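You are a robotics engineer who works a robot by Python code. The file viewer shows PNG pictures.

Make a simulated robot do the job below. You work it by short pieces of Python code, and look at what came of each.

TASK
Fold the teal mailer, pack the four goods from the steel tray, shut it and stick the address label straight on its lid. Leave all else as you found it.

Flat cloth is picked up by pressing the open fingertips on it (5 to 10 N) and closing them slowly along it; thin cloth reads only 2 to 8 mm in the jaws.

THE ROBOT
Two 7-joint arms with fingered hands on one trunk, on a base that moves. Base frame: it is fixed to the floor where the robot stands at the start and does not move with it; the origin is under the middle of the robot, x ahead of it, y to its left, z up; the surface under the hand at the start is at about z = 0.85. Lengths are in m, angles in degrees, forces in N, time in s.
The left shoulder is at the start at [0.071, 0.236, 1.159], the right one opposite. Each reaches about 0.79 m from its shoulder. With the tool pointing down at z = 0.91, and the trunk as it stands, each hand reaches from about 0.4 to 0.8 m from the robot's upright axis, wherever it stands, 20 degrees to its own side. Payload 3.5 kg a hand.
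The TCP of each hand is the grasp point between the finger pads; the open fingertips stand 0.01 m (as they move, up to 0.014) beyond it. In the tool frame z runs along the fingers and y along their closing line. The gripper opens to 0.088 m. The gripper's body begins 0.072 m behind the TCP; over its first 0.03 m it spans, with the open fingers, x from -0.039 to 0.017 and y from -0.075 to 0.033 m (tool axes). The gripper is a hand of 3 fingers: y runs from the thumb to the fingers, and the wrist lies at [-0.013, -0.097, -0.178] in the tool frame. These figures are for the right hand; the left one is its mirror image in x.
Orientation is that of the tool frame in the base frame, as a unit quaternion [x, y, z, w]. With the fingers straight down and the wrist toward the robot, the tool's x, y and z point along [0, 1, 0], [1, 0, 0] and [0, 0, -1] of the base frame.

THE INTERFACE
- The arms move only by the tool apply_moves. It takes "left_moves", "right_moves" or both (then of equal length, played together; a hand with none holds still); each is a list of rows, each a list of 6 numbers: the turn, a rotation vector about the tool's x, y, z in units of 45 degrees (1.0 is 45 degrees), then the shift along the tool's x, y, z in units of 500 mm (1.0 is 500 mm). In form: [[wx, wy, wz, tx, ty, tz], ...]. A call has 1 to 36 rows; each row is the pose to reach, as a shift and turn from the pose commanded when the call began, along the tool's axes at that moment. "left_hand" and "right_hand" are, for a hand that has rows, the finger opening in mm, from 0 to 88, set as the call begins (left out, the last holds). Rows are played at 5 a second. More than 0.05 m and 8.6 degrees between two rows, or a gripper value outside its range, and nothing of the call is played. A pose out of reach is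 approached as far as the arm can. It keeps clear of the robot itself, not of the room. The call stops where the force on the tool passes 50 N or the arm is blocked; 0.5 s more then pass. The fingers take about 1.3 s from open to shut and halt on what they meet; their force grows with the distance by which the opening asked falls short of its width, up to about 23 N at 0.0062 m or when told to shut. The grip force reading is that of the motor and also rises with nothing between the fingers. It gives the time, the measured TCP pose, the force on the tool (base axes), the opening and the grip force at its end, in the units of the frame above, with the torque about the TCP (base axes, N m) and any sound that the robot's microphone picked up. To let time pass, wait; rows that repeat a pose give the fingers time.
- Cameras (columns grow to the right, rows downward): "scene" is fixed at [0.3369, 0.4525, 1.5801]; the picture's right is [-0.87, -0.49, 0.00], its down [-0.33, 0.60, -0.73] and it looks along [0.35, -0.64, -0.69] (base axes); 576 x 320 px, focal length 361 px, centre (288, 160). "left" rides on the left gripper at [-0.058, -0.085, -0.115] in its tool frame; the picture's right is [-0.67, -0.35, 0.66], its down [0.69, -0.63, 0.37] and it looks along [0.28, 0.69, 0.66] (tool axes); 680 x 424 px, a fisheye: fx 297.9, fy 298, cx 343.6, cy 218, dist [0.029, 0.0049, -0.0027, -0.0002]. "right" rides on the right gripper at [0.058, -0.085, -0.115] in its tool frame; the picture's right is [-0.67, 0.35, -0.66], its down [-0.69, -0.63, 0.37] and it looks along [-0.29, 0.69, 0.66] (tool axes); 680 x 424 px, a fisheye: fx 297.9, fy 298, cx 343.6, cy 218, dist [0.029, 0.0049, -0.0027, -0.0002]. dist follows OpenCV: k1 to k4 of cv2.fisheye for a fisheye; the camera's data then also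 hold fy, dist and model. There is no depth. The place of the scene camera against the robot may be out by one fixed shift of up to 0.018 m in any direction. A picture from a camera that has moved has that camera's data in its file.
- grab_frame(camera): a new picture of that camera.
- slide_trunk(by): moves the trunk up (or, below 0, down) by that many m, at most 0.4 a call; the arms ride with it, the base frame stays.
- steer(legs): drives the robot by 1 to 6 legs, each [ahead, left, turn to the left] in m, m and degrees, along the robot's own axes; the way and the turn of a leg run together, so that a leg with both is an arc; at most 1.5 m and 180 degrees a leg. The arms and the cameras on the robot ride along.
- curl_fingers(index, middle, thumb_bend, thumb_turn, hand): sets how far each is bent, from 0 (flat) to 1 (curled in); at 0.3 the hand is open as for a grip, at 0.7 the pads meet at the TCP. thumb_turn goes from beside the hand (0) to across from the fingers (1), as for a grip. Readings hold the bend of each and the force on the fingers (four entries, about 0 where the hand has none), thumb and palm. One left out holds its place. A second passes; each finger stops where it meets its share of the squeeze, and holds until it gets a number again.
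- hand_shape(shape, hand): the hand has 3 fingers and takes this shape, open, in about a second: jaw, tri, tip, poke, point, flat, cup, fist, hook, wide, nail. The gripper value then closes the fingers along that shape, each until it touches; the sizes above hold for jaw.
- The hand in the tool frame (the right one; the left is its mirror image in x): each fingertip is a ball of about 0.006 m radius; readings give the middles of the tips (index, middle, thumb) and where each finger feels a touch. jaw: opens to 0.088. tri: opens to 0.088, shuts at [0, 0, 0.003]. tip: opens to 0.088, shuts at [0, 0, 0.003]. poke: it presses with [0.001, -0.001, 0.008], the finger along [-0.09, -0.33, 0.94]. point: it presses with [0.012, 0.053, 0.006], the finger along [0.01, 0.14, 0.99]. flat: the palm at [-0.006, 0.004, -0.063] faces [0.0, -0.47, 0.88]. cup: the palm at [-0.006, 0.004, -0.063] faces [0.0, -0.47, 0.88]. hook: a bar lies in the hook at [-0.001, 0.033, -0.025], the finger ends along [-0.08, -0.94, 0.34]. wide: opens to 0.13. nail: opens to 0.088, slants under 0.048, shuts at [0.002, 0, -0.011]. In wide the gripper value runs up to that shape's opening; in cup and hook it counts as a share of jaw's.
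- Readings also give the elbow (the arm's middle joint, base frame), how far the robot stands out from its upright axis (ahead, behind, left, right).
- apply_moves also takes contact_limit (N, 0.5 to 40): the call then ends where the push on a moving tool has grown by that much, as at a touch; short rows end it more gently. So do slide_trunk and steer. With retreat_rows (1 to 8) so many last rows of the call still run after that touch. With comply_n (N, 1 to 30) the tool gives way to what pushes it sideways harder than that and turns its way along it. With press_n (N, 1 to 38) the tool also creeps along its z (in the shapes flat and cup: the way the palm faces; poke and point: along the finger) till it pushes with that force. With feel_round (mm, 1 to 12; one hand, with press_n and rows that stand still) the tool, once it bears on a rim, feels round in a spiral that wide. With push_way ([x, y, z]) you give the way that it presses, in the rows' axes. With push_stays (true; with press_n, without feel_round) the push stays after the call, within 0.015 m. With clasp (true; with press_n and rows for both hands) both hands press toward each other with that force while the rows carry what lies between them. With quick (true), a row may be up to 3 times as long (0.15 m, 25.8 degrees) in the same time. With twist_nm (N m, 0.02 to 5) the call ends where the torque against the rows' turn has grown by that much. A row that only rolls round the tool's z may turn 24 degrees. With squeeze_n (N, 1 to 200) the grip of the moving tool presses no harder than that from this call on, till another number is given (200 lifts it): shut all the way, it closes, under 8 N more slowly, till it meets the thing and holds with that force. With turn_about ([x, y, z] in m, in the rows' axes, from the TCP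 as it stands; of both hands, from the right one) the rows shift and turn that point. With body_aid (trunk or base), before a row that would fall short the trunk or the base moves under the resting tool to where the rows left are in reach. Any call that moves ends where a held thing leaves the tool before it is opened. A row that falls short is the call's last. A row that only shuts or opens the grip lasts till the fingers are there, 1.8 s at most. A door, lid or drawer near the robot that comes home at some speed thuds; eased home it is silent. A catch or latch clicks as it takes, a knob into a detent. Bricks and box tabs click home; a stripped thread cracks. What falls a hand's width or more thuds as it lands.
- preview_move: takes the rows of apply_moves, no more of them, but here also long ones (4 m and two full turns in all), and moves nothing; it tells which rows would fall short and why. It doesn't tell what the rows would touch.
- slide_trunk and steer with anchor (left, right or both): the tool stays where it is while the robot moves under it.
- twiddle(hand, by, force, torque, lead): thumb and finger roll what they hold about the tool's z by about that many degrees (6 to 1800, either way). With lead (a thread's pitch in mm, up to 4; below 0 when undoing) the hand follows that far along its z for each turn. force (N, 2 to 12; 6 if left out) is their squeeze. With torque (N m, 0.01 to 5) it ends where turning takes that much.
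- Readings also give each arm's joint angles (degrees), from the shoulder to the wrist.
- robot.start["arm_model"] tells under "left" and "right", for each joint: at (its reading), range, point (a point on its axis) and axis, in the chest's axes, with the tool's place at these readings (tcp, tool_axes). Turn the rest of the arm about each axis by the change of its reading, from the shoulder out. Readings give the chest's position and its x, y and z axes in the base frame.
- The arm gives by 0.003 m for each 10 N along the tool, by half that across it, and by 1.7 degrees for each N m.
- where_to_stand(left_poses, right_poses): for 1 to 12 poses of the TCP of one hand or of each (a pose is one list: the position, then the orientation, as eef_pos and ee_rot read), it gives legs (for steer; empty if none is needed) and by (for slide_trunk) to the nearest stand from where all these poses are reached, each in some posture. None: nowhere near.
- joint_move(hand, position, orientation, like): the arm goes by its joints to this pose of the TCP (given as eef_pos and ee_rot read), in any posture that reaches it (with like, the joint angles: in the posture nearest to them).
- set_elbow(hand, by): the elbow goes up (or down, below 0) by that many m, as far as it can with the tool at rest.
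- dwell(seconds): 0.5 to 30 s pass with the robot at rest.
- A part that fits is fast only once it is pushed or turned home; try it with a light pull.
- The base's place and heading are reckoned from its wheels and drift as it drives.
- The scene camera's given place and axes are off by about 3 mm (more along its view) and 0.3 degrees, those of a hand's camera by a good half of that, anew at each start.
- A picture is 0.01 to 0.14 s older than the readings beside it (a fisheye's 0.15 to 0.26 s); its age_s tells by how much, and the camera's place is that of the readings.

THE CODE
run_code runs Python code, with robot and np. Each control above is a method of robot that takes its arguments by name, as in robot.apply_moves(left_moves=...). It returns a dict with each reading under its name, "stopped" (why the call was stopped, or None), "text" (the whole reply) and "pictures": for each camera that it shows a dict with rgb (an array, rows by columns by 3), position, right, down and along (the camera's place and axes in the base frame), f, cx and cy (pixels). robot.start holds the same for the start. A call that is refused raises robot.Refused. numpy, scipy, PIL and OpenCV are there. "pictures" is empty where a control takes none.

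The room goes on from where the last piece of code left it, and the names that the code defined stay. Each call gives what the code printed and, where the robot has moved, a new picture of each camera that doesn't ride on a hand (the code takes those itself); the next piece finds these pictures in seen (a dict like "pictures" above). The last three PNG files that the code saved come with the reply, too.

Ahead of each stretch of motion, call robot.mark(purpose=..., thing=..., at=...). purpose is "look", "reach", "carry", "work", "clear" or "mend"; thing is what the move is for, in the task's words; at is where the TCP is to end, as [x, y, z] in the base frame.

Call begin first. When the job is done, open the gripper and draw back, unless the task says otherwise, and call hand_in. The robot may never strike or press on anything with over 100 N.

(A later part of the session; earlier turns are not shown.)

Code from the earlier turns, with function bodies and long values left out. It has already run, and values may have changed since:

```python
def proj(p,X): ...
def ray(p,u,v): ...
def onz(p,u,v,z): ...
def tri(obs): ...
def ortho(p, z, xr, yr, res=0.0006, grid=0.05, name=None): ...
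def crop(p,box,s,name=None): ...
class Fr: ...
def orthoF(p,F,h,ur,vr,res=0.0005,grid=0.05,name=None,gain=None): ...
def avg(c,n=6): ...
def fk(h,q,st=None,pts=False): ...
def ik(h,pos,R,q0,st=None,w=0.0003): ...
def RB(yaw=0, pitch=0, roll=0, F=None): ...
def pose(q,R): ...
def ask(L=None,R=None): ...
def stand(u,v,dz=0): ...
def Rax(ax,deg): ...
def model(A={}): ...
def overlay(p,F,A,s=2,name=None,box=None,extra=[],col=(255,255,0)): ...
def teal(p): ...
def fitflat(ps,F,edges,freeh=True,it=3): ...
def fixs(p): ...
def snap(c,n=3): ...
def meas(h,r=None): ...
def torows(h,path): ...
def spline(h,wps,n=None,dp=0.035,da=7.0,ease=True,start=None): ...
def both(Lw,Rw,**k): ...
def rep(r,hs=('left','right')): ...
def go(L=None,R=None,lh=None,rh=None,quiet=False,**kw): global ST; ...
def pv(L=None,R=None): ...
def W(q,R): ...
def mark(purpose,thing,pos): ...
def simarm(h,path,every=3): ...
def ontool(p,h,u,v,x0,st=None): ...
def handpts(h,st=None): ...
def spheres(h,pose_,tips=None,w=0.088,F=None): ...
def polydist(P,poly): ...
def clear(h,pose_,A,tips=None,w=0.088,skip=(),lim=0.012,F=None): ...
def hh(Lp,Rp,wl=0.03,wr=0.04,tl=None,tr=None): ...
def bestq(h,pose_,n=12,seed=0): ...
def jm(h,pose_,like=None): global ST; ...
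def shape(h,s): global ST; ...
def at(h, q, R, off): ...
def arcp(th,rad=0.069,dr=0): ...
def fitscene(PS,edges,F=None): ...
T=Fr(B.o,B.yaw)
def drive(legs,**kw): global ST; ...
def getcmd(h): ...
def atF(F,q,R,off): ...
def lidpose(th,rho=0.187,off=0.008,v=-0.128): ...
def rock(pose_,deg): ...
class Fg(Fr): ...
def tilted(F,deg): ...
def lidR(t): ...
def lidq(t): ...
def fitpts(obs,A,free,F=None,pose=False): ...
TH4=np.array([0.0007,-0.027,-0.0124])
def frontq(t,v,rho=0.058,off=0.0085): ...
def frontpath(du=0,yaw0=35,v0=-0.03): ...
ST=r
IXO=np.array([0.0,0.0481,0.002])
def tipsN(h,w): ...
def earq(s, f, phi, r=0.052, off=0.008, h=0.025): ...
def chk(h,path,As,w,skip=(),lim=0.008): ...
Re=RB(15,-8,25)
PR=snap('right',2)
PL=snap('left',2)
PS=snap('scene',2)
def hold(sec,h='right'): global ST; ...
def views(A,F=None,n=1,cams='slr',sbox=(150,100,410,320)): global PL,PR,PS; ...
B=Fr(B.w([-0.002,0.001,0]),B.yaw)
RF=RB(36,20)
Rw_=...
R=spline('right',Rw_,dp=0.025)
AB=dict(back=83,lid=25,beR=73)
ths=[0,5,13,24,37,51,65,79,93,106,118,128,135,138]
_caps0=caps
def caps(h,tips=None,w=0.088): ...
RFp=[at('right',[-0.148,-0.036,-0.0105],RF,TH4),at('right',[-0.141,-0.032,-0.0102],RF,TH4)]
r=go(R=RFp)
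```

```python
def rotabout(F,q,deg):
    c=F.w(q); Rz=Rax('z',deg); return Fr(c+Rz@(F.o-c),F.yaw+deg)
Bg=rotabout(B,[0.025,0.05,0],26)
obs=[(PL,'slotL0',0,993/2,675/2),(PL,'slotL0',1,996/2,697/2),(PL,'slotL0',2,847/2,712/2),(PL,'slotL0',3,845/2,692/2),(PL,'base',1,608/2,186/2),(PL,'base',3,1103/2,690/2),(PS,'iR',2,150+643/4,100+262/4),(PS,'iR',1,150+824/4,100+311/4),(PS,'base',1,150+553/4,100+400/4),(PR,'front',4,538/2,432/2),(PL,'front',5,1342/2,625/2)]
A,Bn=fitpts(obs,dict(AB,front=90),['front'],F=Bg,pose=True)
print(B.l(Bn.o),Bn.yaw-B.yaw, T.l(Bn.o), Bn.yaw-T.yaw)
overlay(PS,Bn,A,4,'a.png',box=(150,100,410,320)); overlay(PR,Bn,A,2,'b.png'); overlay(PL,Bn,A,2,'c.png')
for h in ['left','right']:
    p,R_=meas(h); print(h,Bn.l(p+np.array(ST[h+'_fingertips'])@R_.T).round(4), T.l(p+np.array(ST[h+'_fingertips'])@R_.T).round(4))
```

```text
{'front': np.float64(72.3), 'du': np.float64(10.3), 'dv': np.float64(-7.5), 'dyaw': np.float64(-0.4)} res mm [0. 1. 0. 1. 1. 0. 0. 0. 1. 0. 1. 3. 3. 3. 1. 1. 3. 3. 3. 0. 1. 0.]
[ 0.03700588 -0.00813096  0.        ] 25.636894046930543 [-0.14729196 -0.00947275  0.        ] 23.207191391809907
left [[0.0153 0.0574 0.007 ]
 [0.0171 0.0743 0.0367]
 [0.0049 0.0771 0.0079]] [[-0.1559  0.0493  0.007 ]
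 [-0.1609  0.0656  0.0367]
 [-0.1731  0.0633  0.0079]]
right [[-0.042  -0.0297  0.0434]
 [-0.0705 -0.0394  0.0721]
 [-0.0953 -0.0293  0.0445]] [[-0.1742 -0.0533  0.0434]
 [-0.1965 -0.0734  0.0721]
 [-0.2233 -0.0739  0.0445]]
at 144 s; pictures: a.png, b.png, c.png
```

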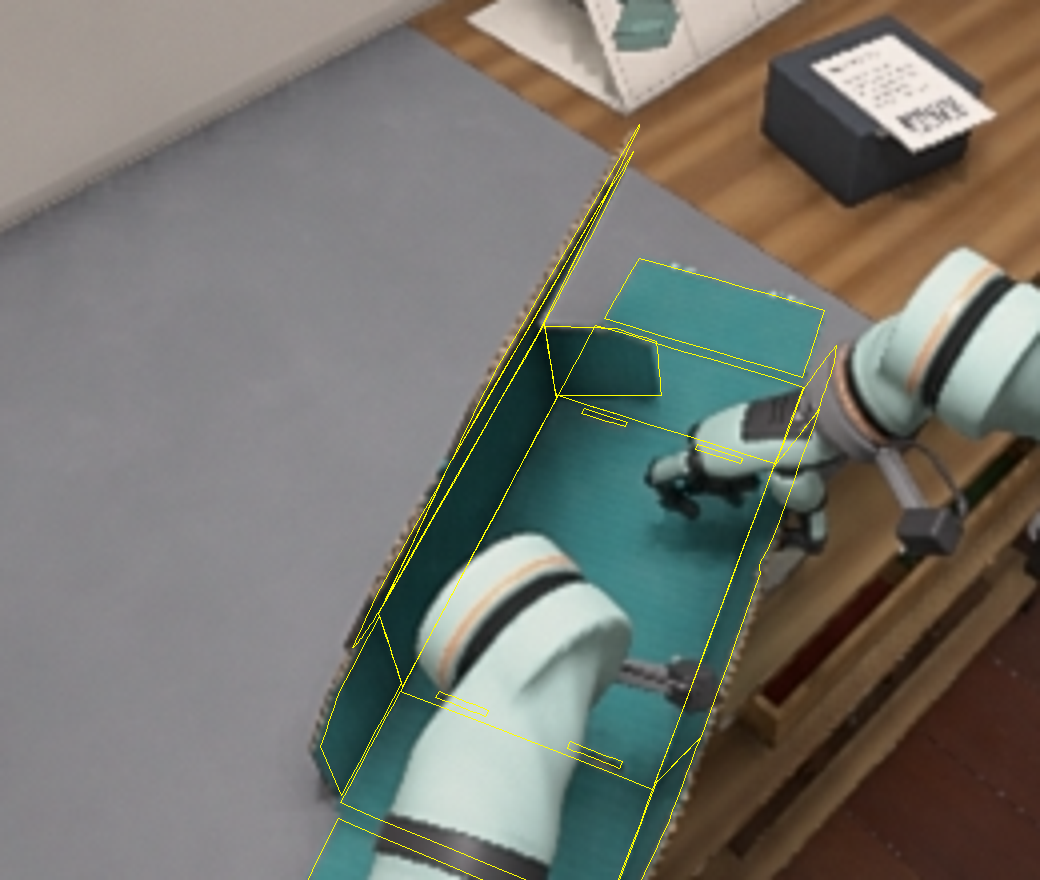

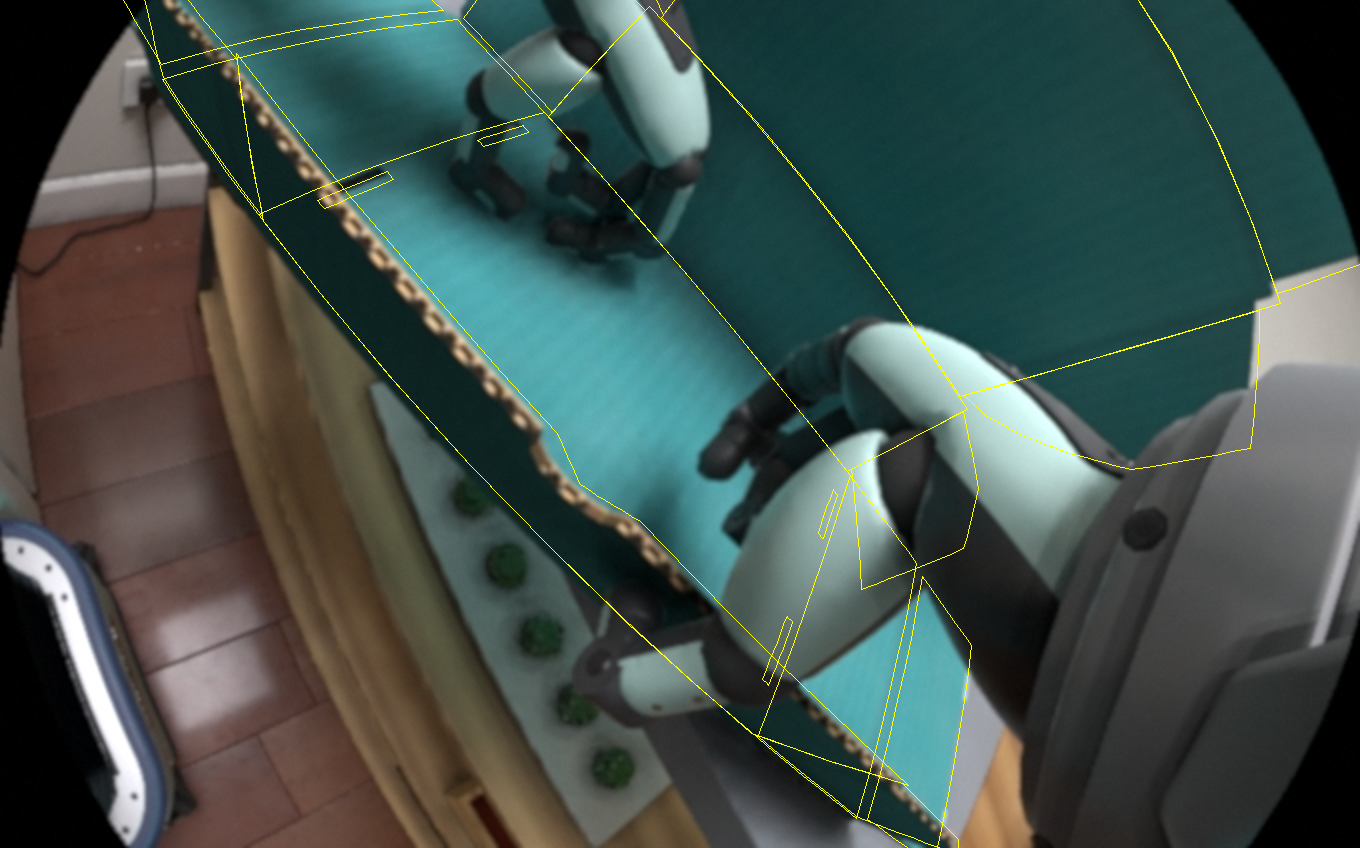

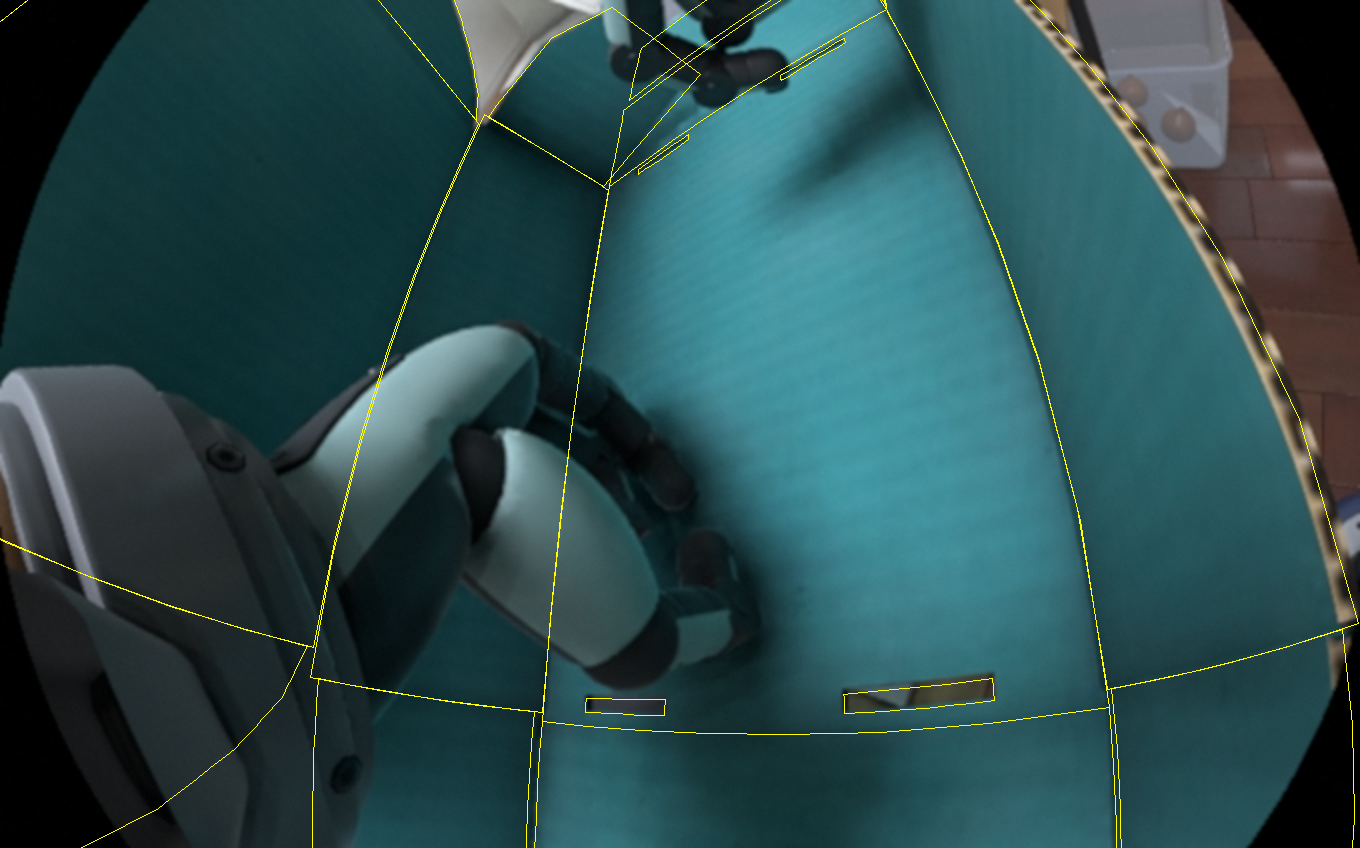

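```python
Bold=B; B=Bn
ths=[65,61,64,73,85,97,109,120,129,135,138]
rh_=[0.048,0.055,0.060]+[0.0602]*8; vs=[-0.028,-0.024,-0.021]+[-0.02]*8
RFp=[at('right',frontq(t,v,ro,0.0072),RB(np.interp(t,[60,130],[5,12]),0),TH4) for t,ro,v in zip(ths,rh_,vs)]
chk('right',RFp,[dict(AB,front=t) for t in ths],0.04,lim=0.004)
print([hh(meas('left'),x,tl=ST['left_fingertips'],tr=ST['right_fingertips']) for x in RFp[5:]])
print(clear('left',meas('left'),dict(AB,front=135),tips=ST['left_fingertips'],skip=('base',),lim=0.02))
r=pv(R=RFp)
```

```text
right 0 {'front/tha': 3, 'front/thb': 1, 'front/thtip': 1}
right 1 {'front/thtip': 1}
right 2 {'front/thtip': 1}
right 3 {'front/thtip': 1}
right 4 {'front/thtip': 0}
right 5 {'front/thtip': 0}
right 6 {'front/thtip': 0}
right 7 {'front/thtip': -1}
right 8 {'front/thtip': -1}
right 9 {'front/thtip': -1}
right 10 {'front/thtip': -1}
[(35, 'f0a', 'f0a'), (32, 'f0a', 'f0a'), (28, 'f0a', 'f0b'), (26, 'f0a', 'f0b'), (26, 'f0a', 'f0b'), (25, 'f0a', 'f0b')]
{'front/tha': 10, 'front/thb': 15, 'feL/tha': 20, 'flL/wrist': 8, 'sL/thb': 18}
preview: every row is in reach
right fingertips at the last pose, as now bent (base frame): [[0.568, 0.017, 0.895], [0.543, 0.0, 0.924], [0.516, 0.004, 0.896]]
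at 144 s; pictures: scene
```

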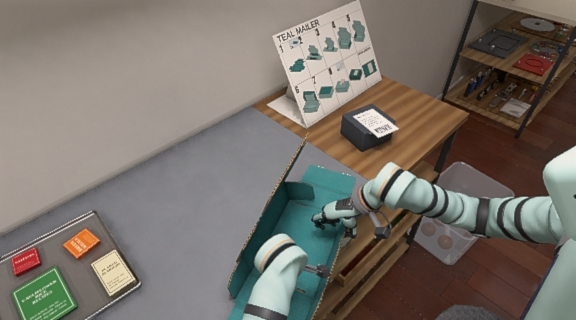

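```python
mark('work','teal mailer (front wall)',RFp[-1][0])
r=go(R=RFp[:7]); rep(r,['left'])
views(dict(AB,front=107))
```

```text
R tcp [-0.0353 -0.0176  0.0445] err [-0.8 -1.6 -1.4] F [-4.4  0.  -0.3] w 0.0419 g 0.1 ff [0.0, 0.1, 0.0, 0.0, 4.0, 0.0] 
   tips [[-0.0095, -0.0134, 0.0552], [-0.0367, -0.0256, 0.0842], [-0.0637, -0.0171, 0.0559]] q [41, 24, -30, 116, 66, -110, 57] elb [-0.34 -0.17  0.08]
t 146.0 | left_touch: [[-0.0052, 0.0153, -0.0056], -, [-0.0009, -0.0095, -0.006]] | right_touch: [-, -, [0.003, -0.0239, -0.0053]] | right joints allow a turn about the tool's z of: [70.0, -150.0]
L tcp [ 0.012   0.0686 -0.0051] err [-2.4  0.5  2.2] F [ 4.4 -1.3 15.1] w 0.0144 g 1.2 ff [12.1, 0.0, 0.1, 0.0, 2.6, 0.0] 
   tips [[0.0153, 0.0572, 0.0073], [0.017, 0.0753, 0.0378], [0.005, 0.0769, 0.0082]] q [45, 30, -41, 107, 62, -90, 51] elb [-0.07  0.43  0.1 ]
t 146.0 | left_touch: [[-0.0052, 0.0153, -0.0056], -, [-0.0009, -0.0095, -0.006]] | right_touch: [-, -, [0.003, -0.0239, -0.0053]] | right joints allow a turn about the tool's z of: [70.0, -150.0]
at 146 s; pictures: scene, a.png, b.png, c.png
```

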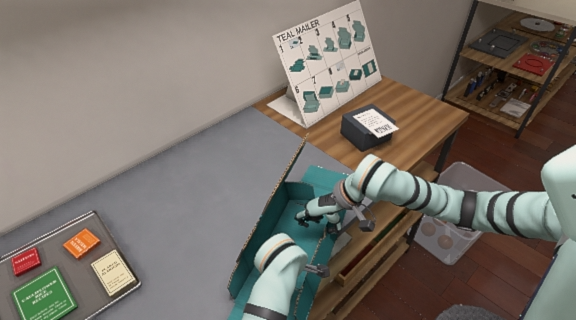

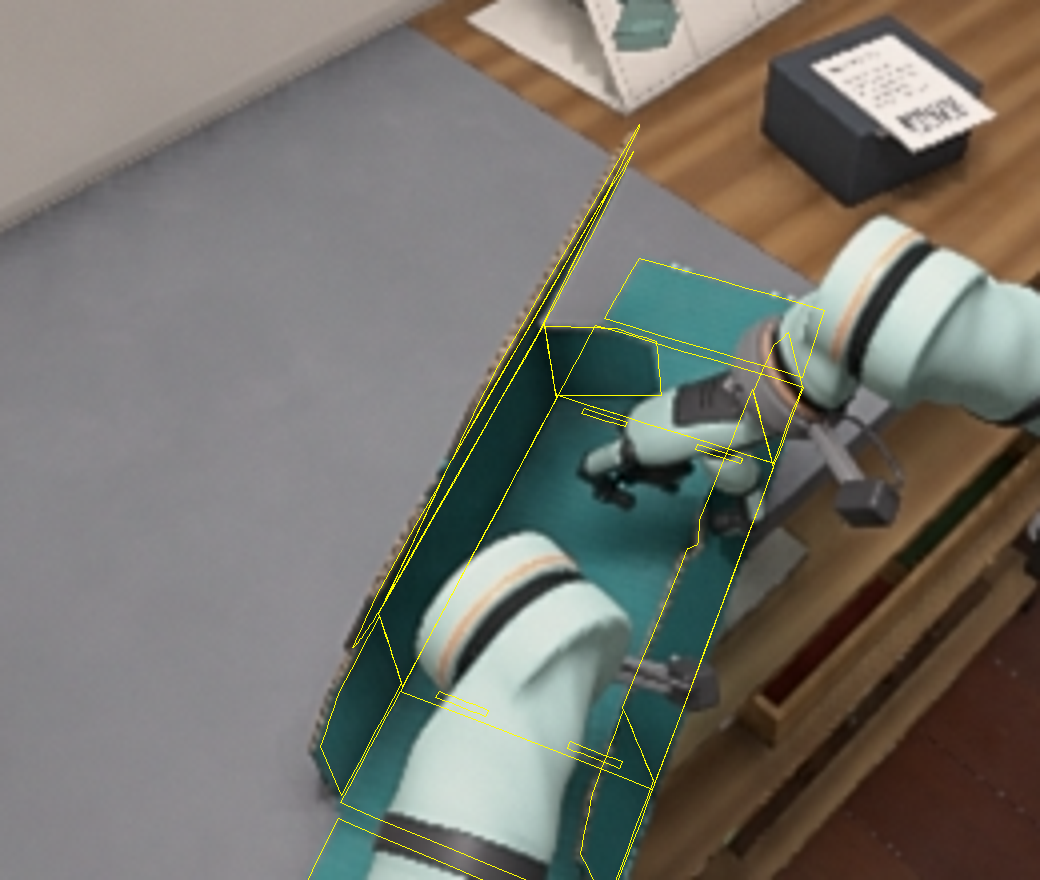

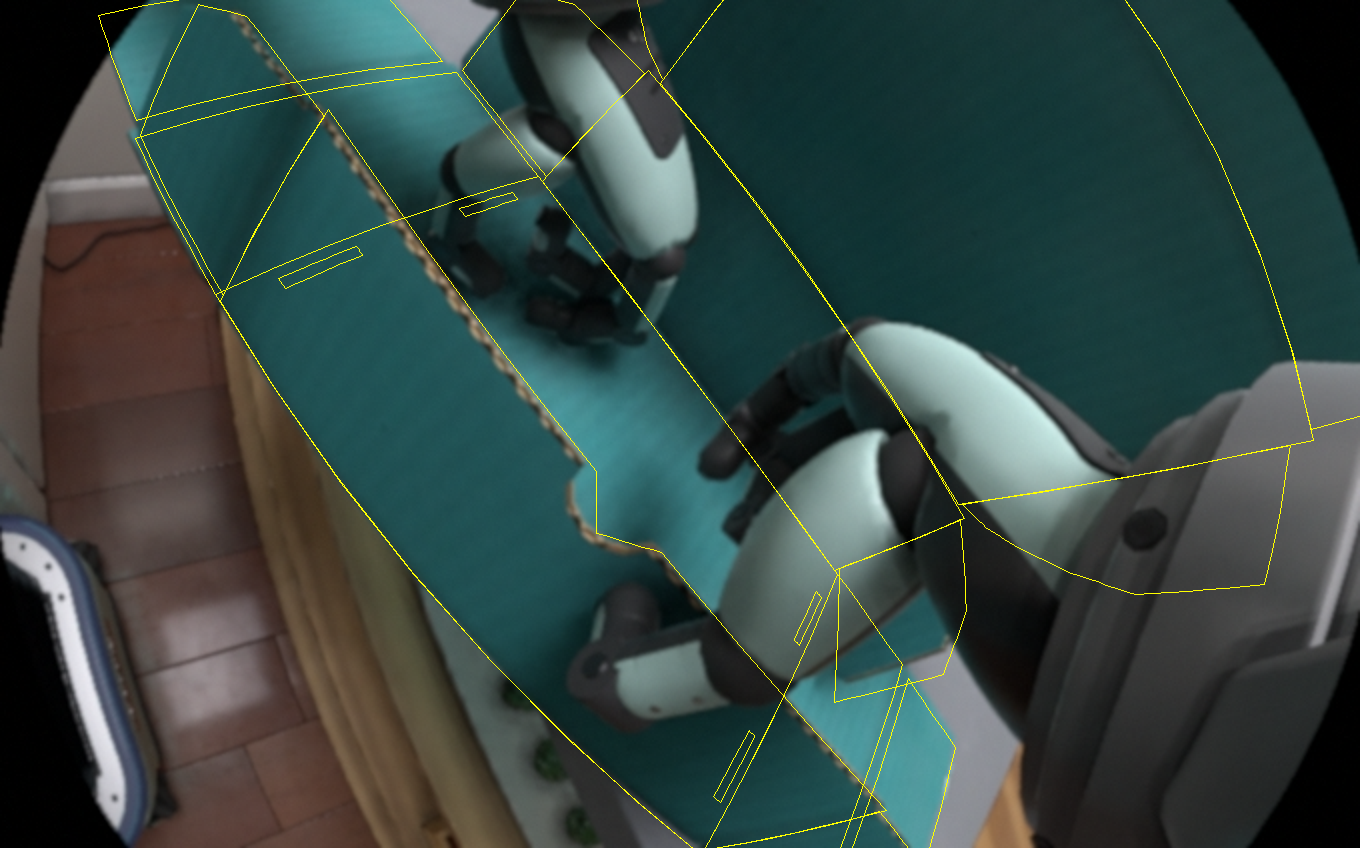

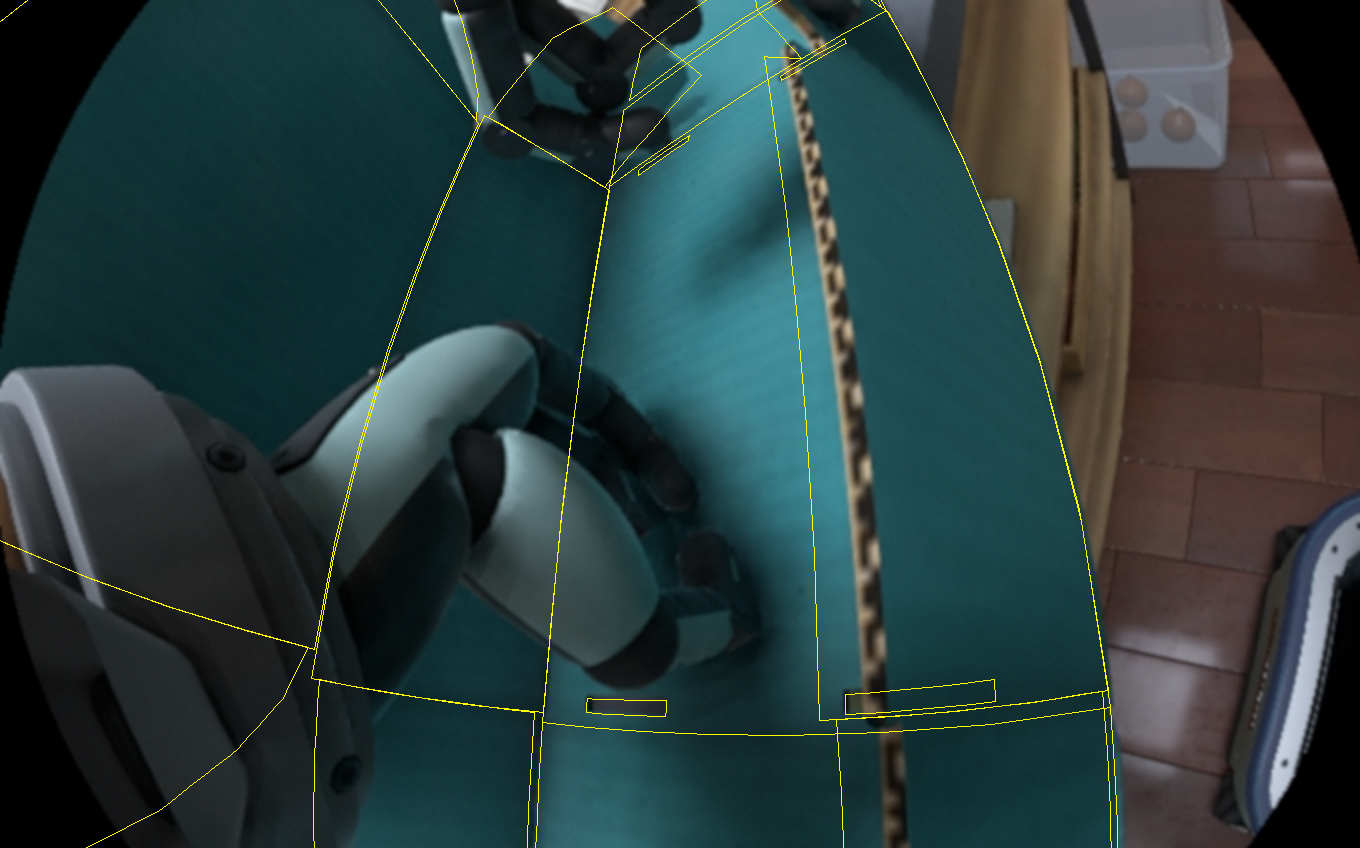

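```python
ths=[118,128,136,142,145]
R=[at('right',frontq(t,-0.02,0.059,0.0072),RB(np.interp(t,[60,130],[5,12]),0),TH4) for t in ths]
mark('work','teal mailer (front wall)',R[-1][0])
r=go(R=R); rep(r,['left'])
views(dict(AB,front=137))
```

```text
R tcp [-0.0057 -0.017   0.0321] err [-2.5 -1.9  5.8] F [-10.7  -1.   12.2] w 0.0419 g 0.0 ff [0.0, 0.0, 0.0, 0.1, 16.4, 0.0] 
   tips [[0.02, -0.0118, 0.0427], [-0.0066, -0.0251, 0.0718], [-0.034, -0.0176, 0.0437]] q [44, 22, -30, 106, 64, -102, 49] elb [-0.32 -0.17  0.09]
t 147.4 | left_touch: [[-0.0052, 0.016, -0.0073], -, [-0.0012, -0.01, -0.006]] | right_touch: [-, -, [0.0023, -0.0243, -0.0046]] | right joints allow a turn about the tool's z of: [50.0, -240.0]
L tcp [ 0.0124  0.0711 -0.0049] err [-2.   3.   2.4] F [ 5.1 -1.  16.4] w 0.0148 g 3.3 ff [11.8, 0.0, 0.1, 0.0, 4.3, 0.0] 
   tips [[0.0166, 0.0592, 0.0069], [0.0172, 0.0778, 0.0373], [0.0054, 0.0793, 0.0084]] q [45, 30, -41, 107, 61, -90, 50] elb [-0.07  0.43  0.1 ]
t 147.4 | left_touch: [[-0.0052, 0.016, -0.0073], -, [-0.0012, -0.01, -0.006]] | right_touch: [-, -, [0.0023, -0.0243, -0.0046]] | right joints allow a turn about the tool's z of: [50.0, -240.0]
at 147 s; pictures: scene, a.png, b.png, c.png
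```

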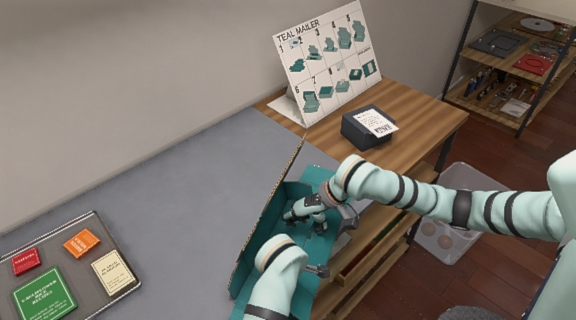

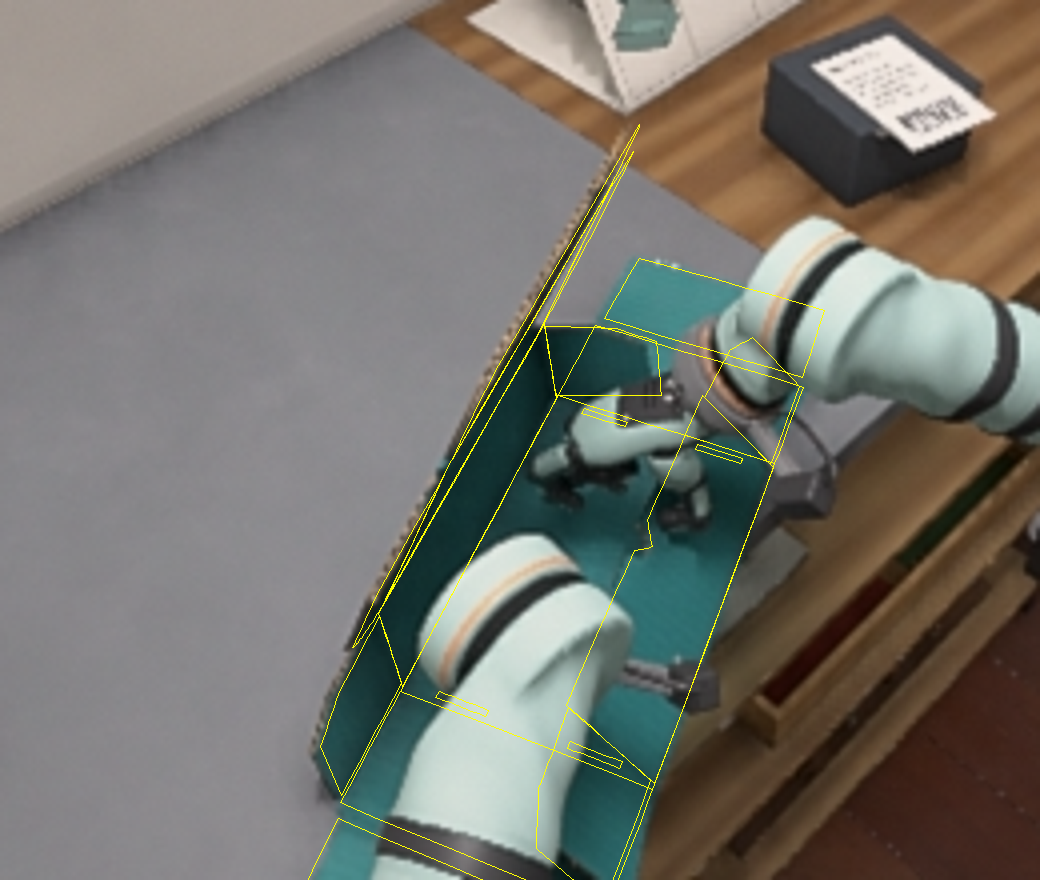

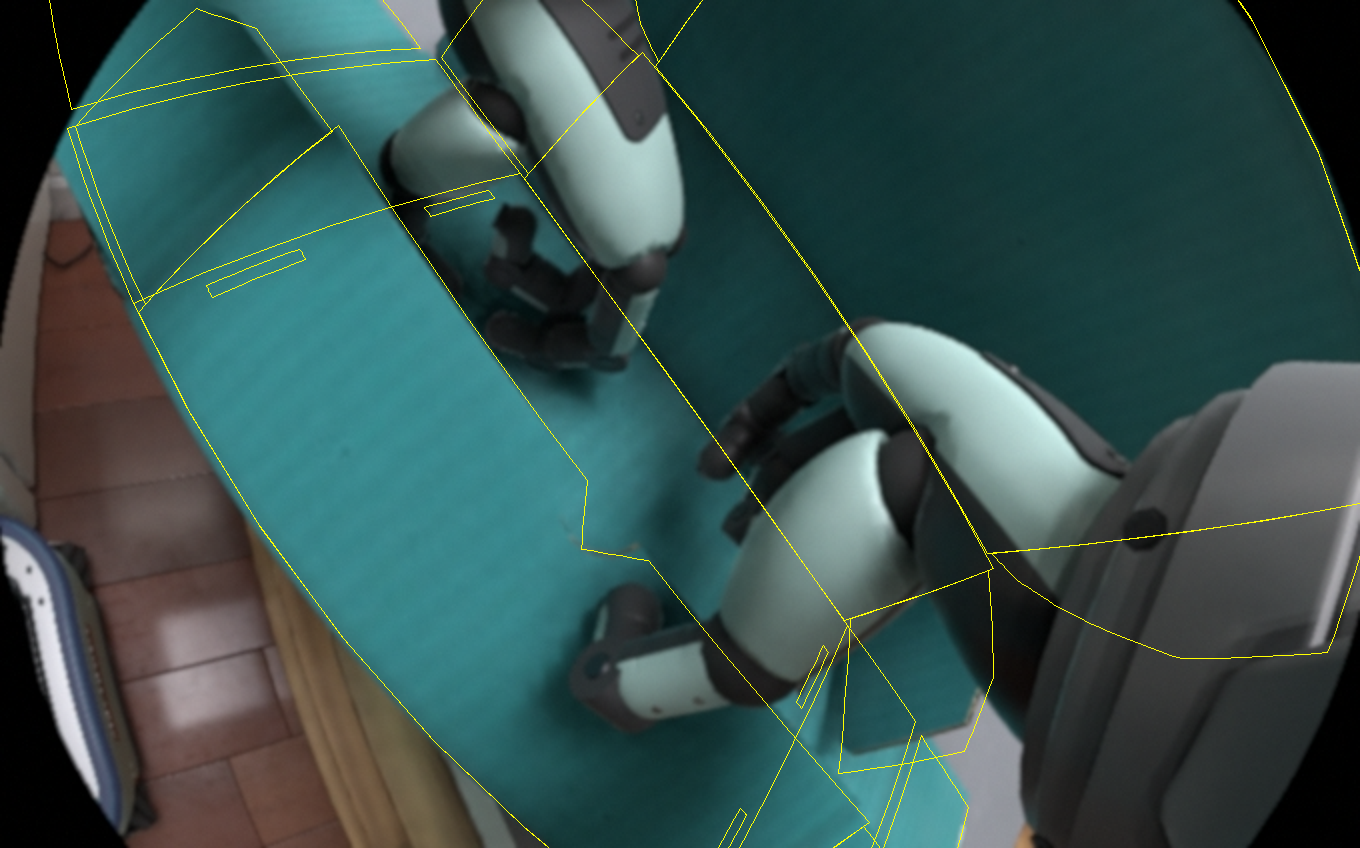

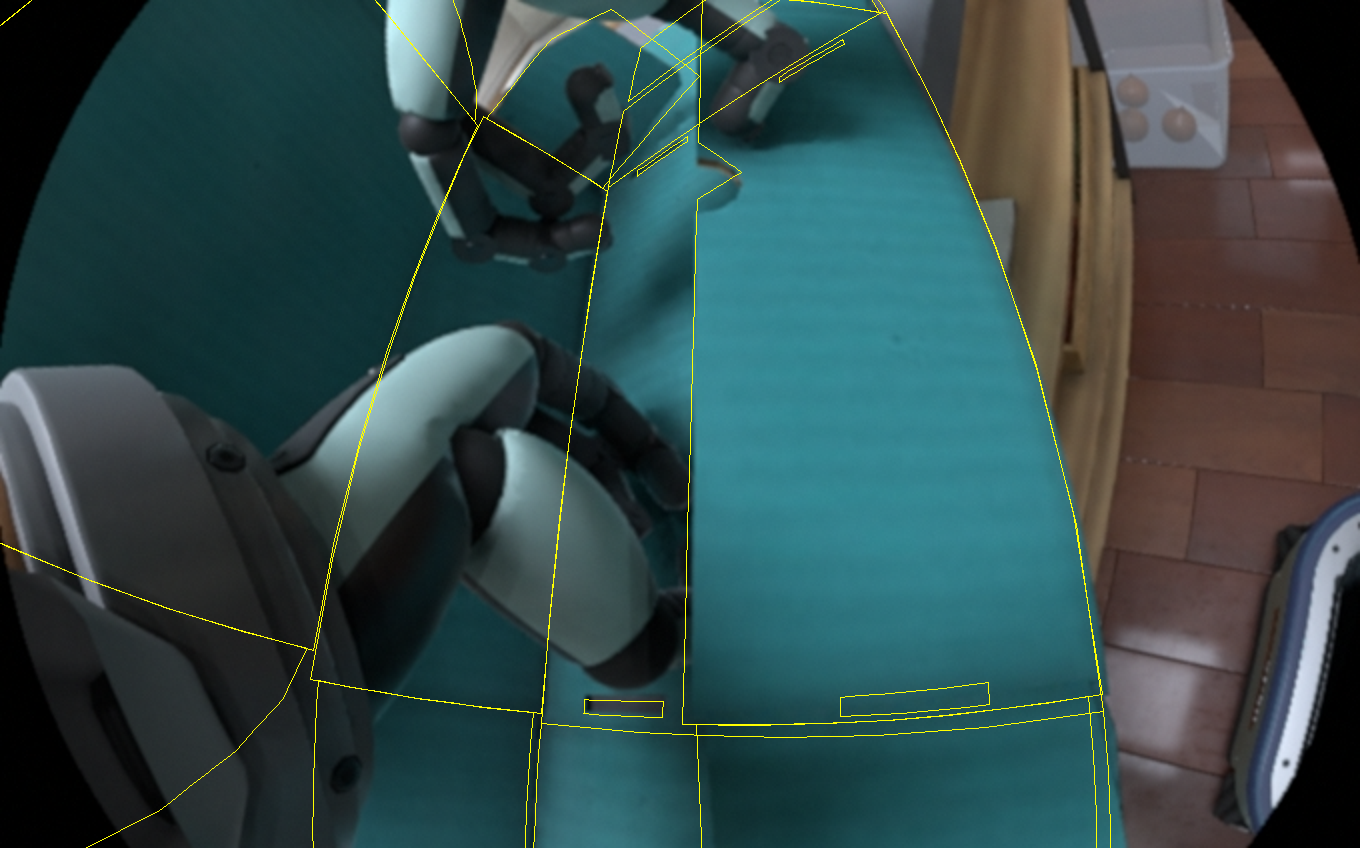

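```python
import inspect
rep(ST)
print(ST['text'])
```

```text
L tcp [ 0.0124  0.0711 -0.0049] err [-2.   3.   2.4] F [ 5.1 -1.  16.4] w 0.0148 g 3.3 ff [11.8, 0.0, 0.1, 0.0, 4.3, 0.0] 
   tips [[0.0166, 0.0592, 0.0069], [0.0172, 0.0778, 0.0373], [0.0054, 0.0793, 0.0084]] q [45, 30, -41, 107, 61, -90, 50] elb [-0.07  0.43  0.1 ]
R tcp [-0.0057 -0.017   0.0321] err [-2.5 -1.9  5.8] F [-10.7  -1.   12.2] w 0.0419 g 0.0 ff [0.0, 0.0, 0.0, 0.1, 16.4, 0.0] 
   tips [[0.02, -0.0118, 0.0427], [-0.0066, -0.0251, 0.0718], [-0.034, -0.0176, 0.0437]] q [44, 22, -30, 106, 64, -102, 49] elb [-0.32 -0.17  0.09]
t 147.4 | left_touch: [[-0.0052, 0.016, -0.0073], -, [-0.0012, -0.01, -0.006]] | right_touch: [-, -, [0.0023, -0.0243, -0.0046]] | right joints allow a turn about the tool's z of: [50.0, -240.0]
time: 147.4
left_eef_pos: [0.5529, 0.0961, 0.8471]
left_ee_rot: [0.949, 0.316, -0.002, -0.005]
left_force: [5.2, -0.4, 16.4]
left_still pressing with: 16
left_ft_torque: [-0.13, 0.0, 0.08]
left_gripper_width: 0.0148
left_grip_force: 3.3
left_shape: nail
left_bend: [0.73, 0.95, 0.5, 1.0]
left_finger forces: [11.8, 0.0, 0.1, 0.0, 4.3, 0.0]
left_fingertips: [[-0.0023, 0.0122, -0.0119], [0.0075, -0.0039, -0.0422], [-0.002, -0.0108, -0.0132]]
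left_touch: [[-0.0052, 0.016, -0.0073], -, [-0.0012, -0.01, -0.006]]
left_joint angles: [44.8, 29.7, -41.3, 106.9, 61.4, -90.0, 50.4]
left_elbow: [0.4276, 0.4442, 0.9496]
right_eef_pos: [0.5455, 0.0065, 0.8841]
right_ee_rot: [0.58, 0.814, -0.001, -0.003]
right_force: [-10.5, -2.3, 12.2]
right_ft_torque: [-0.07, 0.23, 0.02]
right_gripper_width: 0.0419
right_grip_force: 0.0
right_shape: nail
right_bend: [0.59, 0.93, 0.38, 1.0]
right_finger forces: [0.0, 0.0, 0.0, 0.1, 16.4, 0.0]
right_fingertips: [[-0.0003, 0.0262, -0.0107], [-0.0076, -0.0027, -0.0397], [0.0054, -0.0278, -0.0114]]
right_touch: [-, -, [0.0023, -0.0243, -0.0046]]
right_joint angles: [44.1, 22.2, -30.2, 106.2, 64.0, -102.5, 48.7]
right_elbow: [0.2466, -0.1791, 0.937]
right joints allow a turn about the tool's z of: [50.0, -240.0]
trunk travel left (down, up): [-0.23, 0.224]
robot x, y, heading: [0.0793, 0.189, -16.2]
stands out: [0.551, 0.251, 0.411, 0.378]
chest position: [0.085, 0.1879, 1.1526]
chest axes: [[0.9519, -0.2762, -0.1324], [0.2787, 0.9604, 0.0006], [0.127, -0.0375, 0.9912]]
stops so far: 1
at 147 s; pictures: none, as the robot has not moved
```

```python
A=dict(AB,front=135)
views(A)
```

```text
at 147 s; pictures: a.png, b.png, c.png
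```

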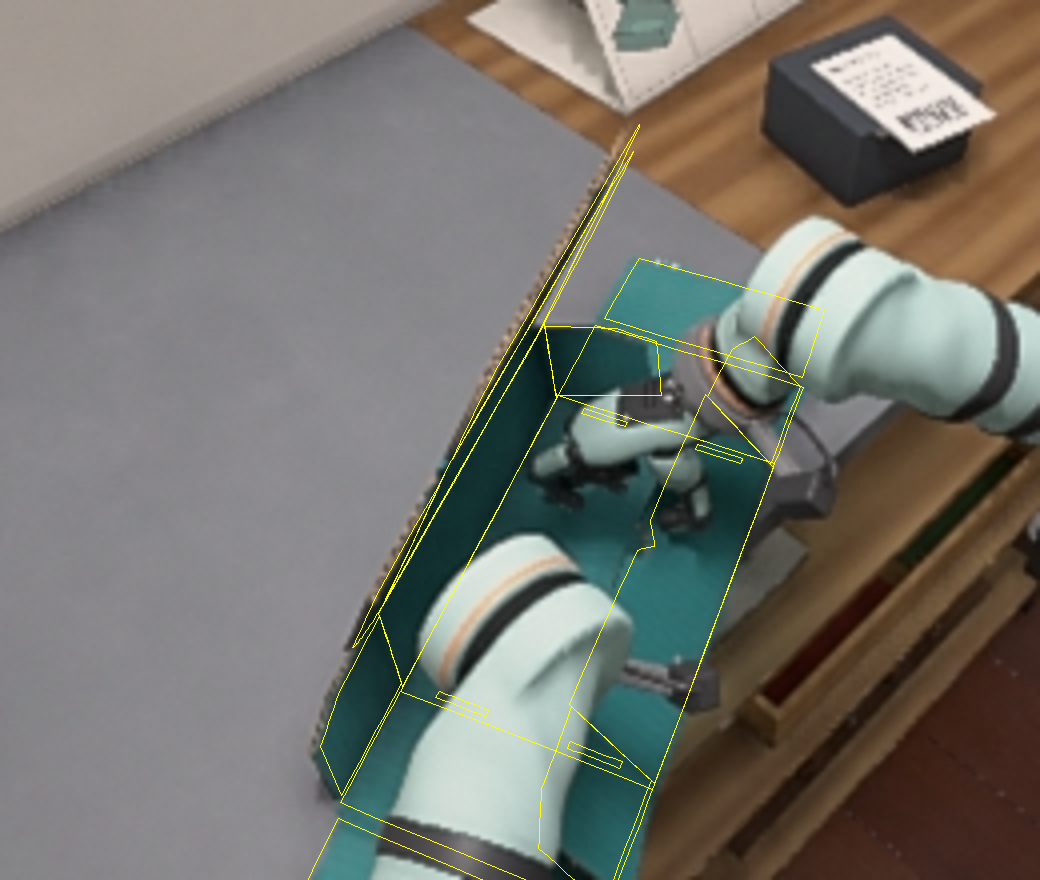

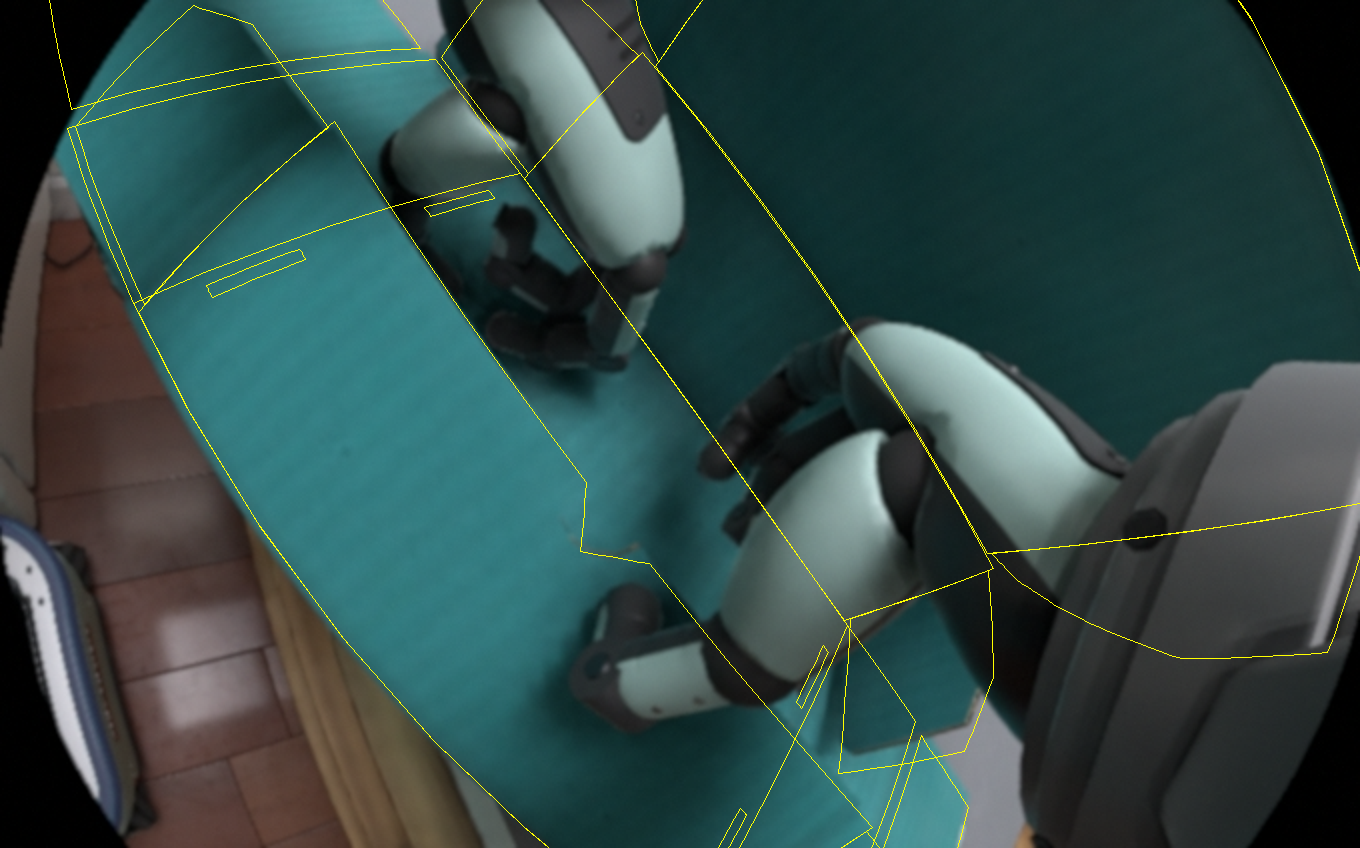

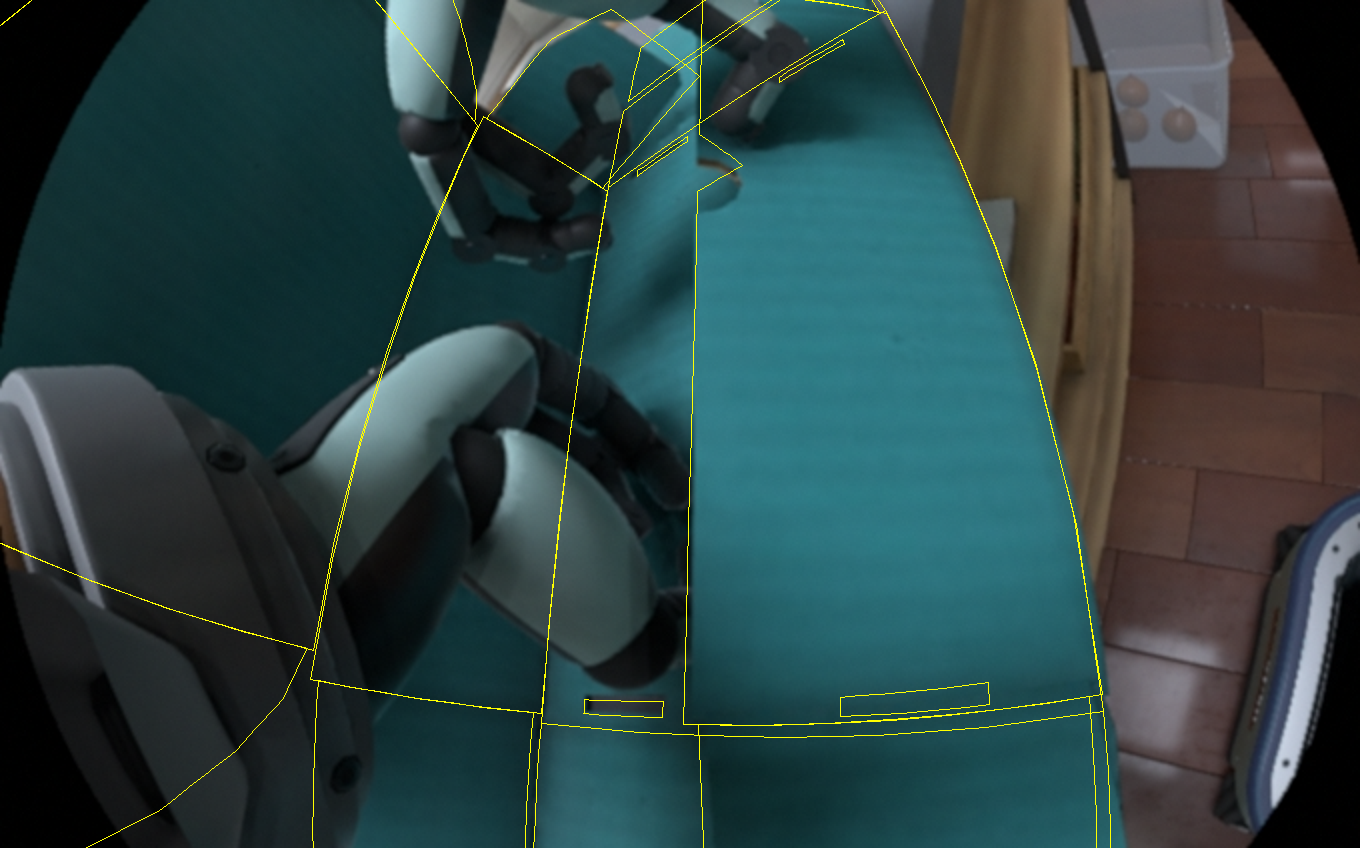

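```python
path=[at('right',frontq(t,-0.02,0.059,0.0072),RB(np.interp(t,[60,130],[5,12]),0),TH4) for t in [138,126,112,98,86,76,68,64]]
mark('clear','mailer front wall',path[-1][0])
r=go(R=path)
A=dict(AB,front=74)
views(A)
```

```text
R tcp [-0.0806 -0.0194  0.0367] err [-1.2 -1.2  0.2] F [-0.9 -0.1  0.6] w 0.0407 g 0.1 ff [0.0, 0.1, 0.0, 0.0, 0.0, 0.0] 
   tips [[-0.0544, -0.0172, 0.0474], [-0.0825, -0.0273, 0.0764], [-0.1077, -0.0218, 0.0487]] q [34, 26, -30, 126, 64, -115, 65] elb [-0.38 -0.18  0.06]
t 149.5 | left_touch: [[-0.0051, 0.0157, -0.0076], -, [-0.0014, -0.01, -0.0071]] | right joints allow a turn about the tool's z of: [60.0, -300.0]
at 149 s; pictures: scene, a.png, b.png, c.png
```

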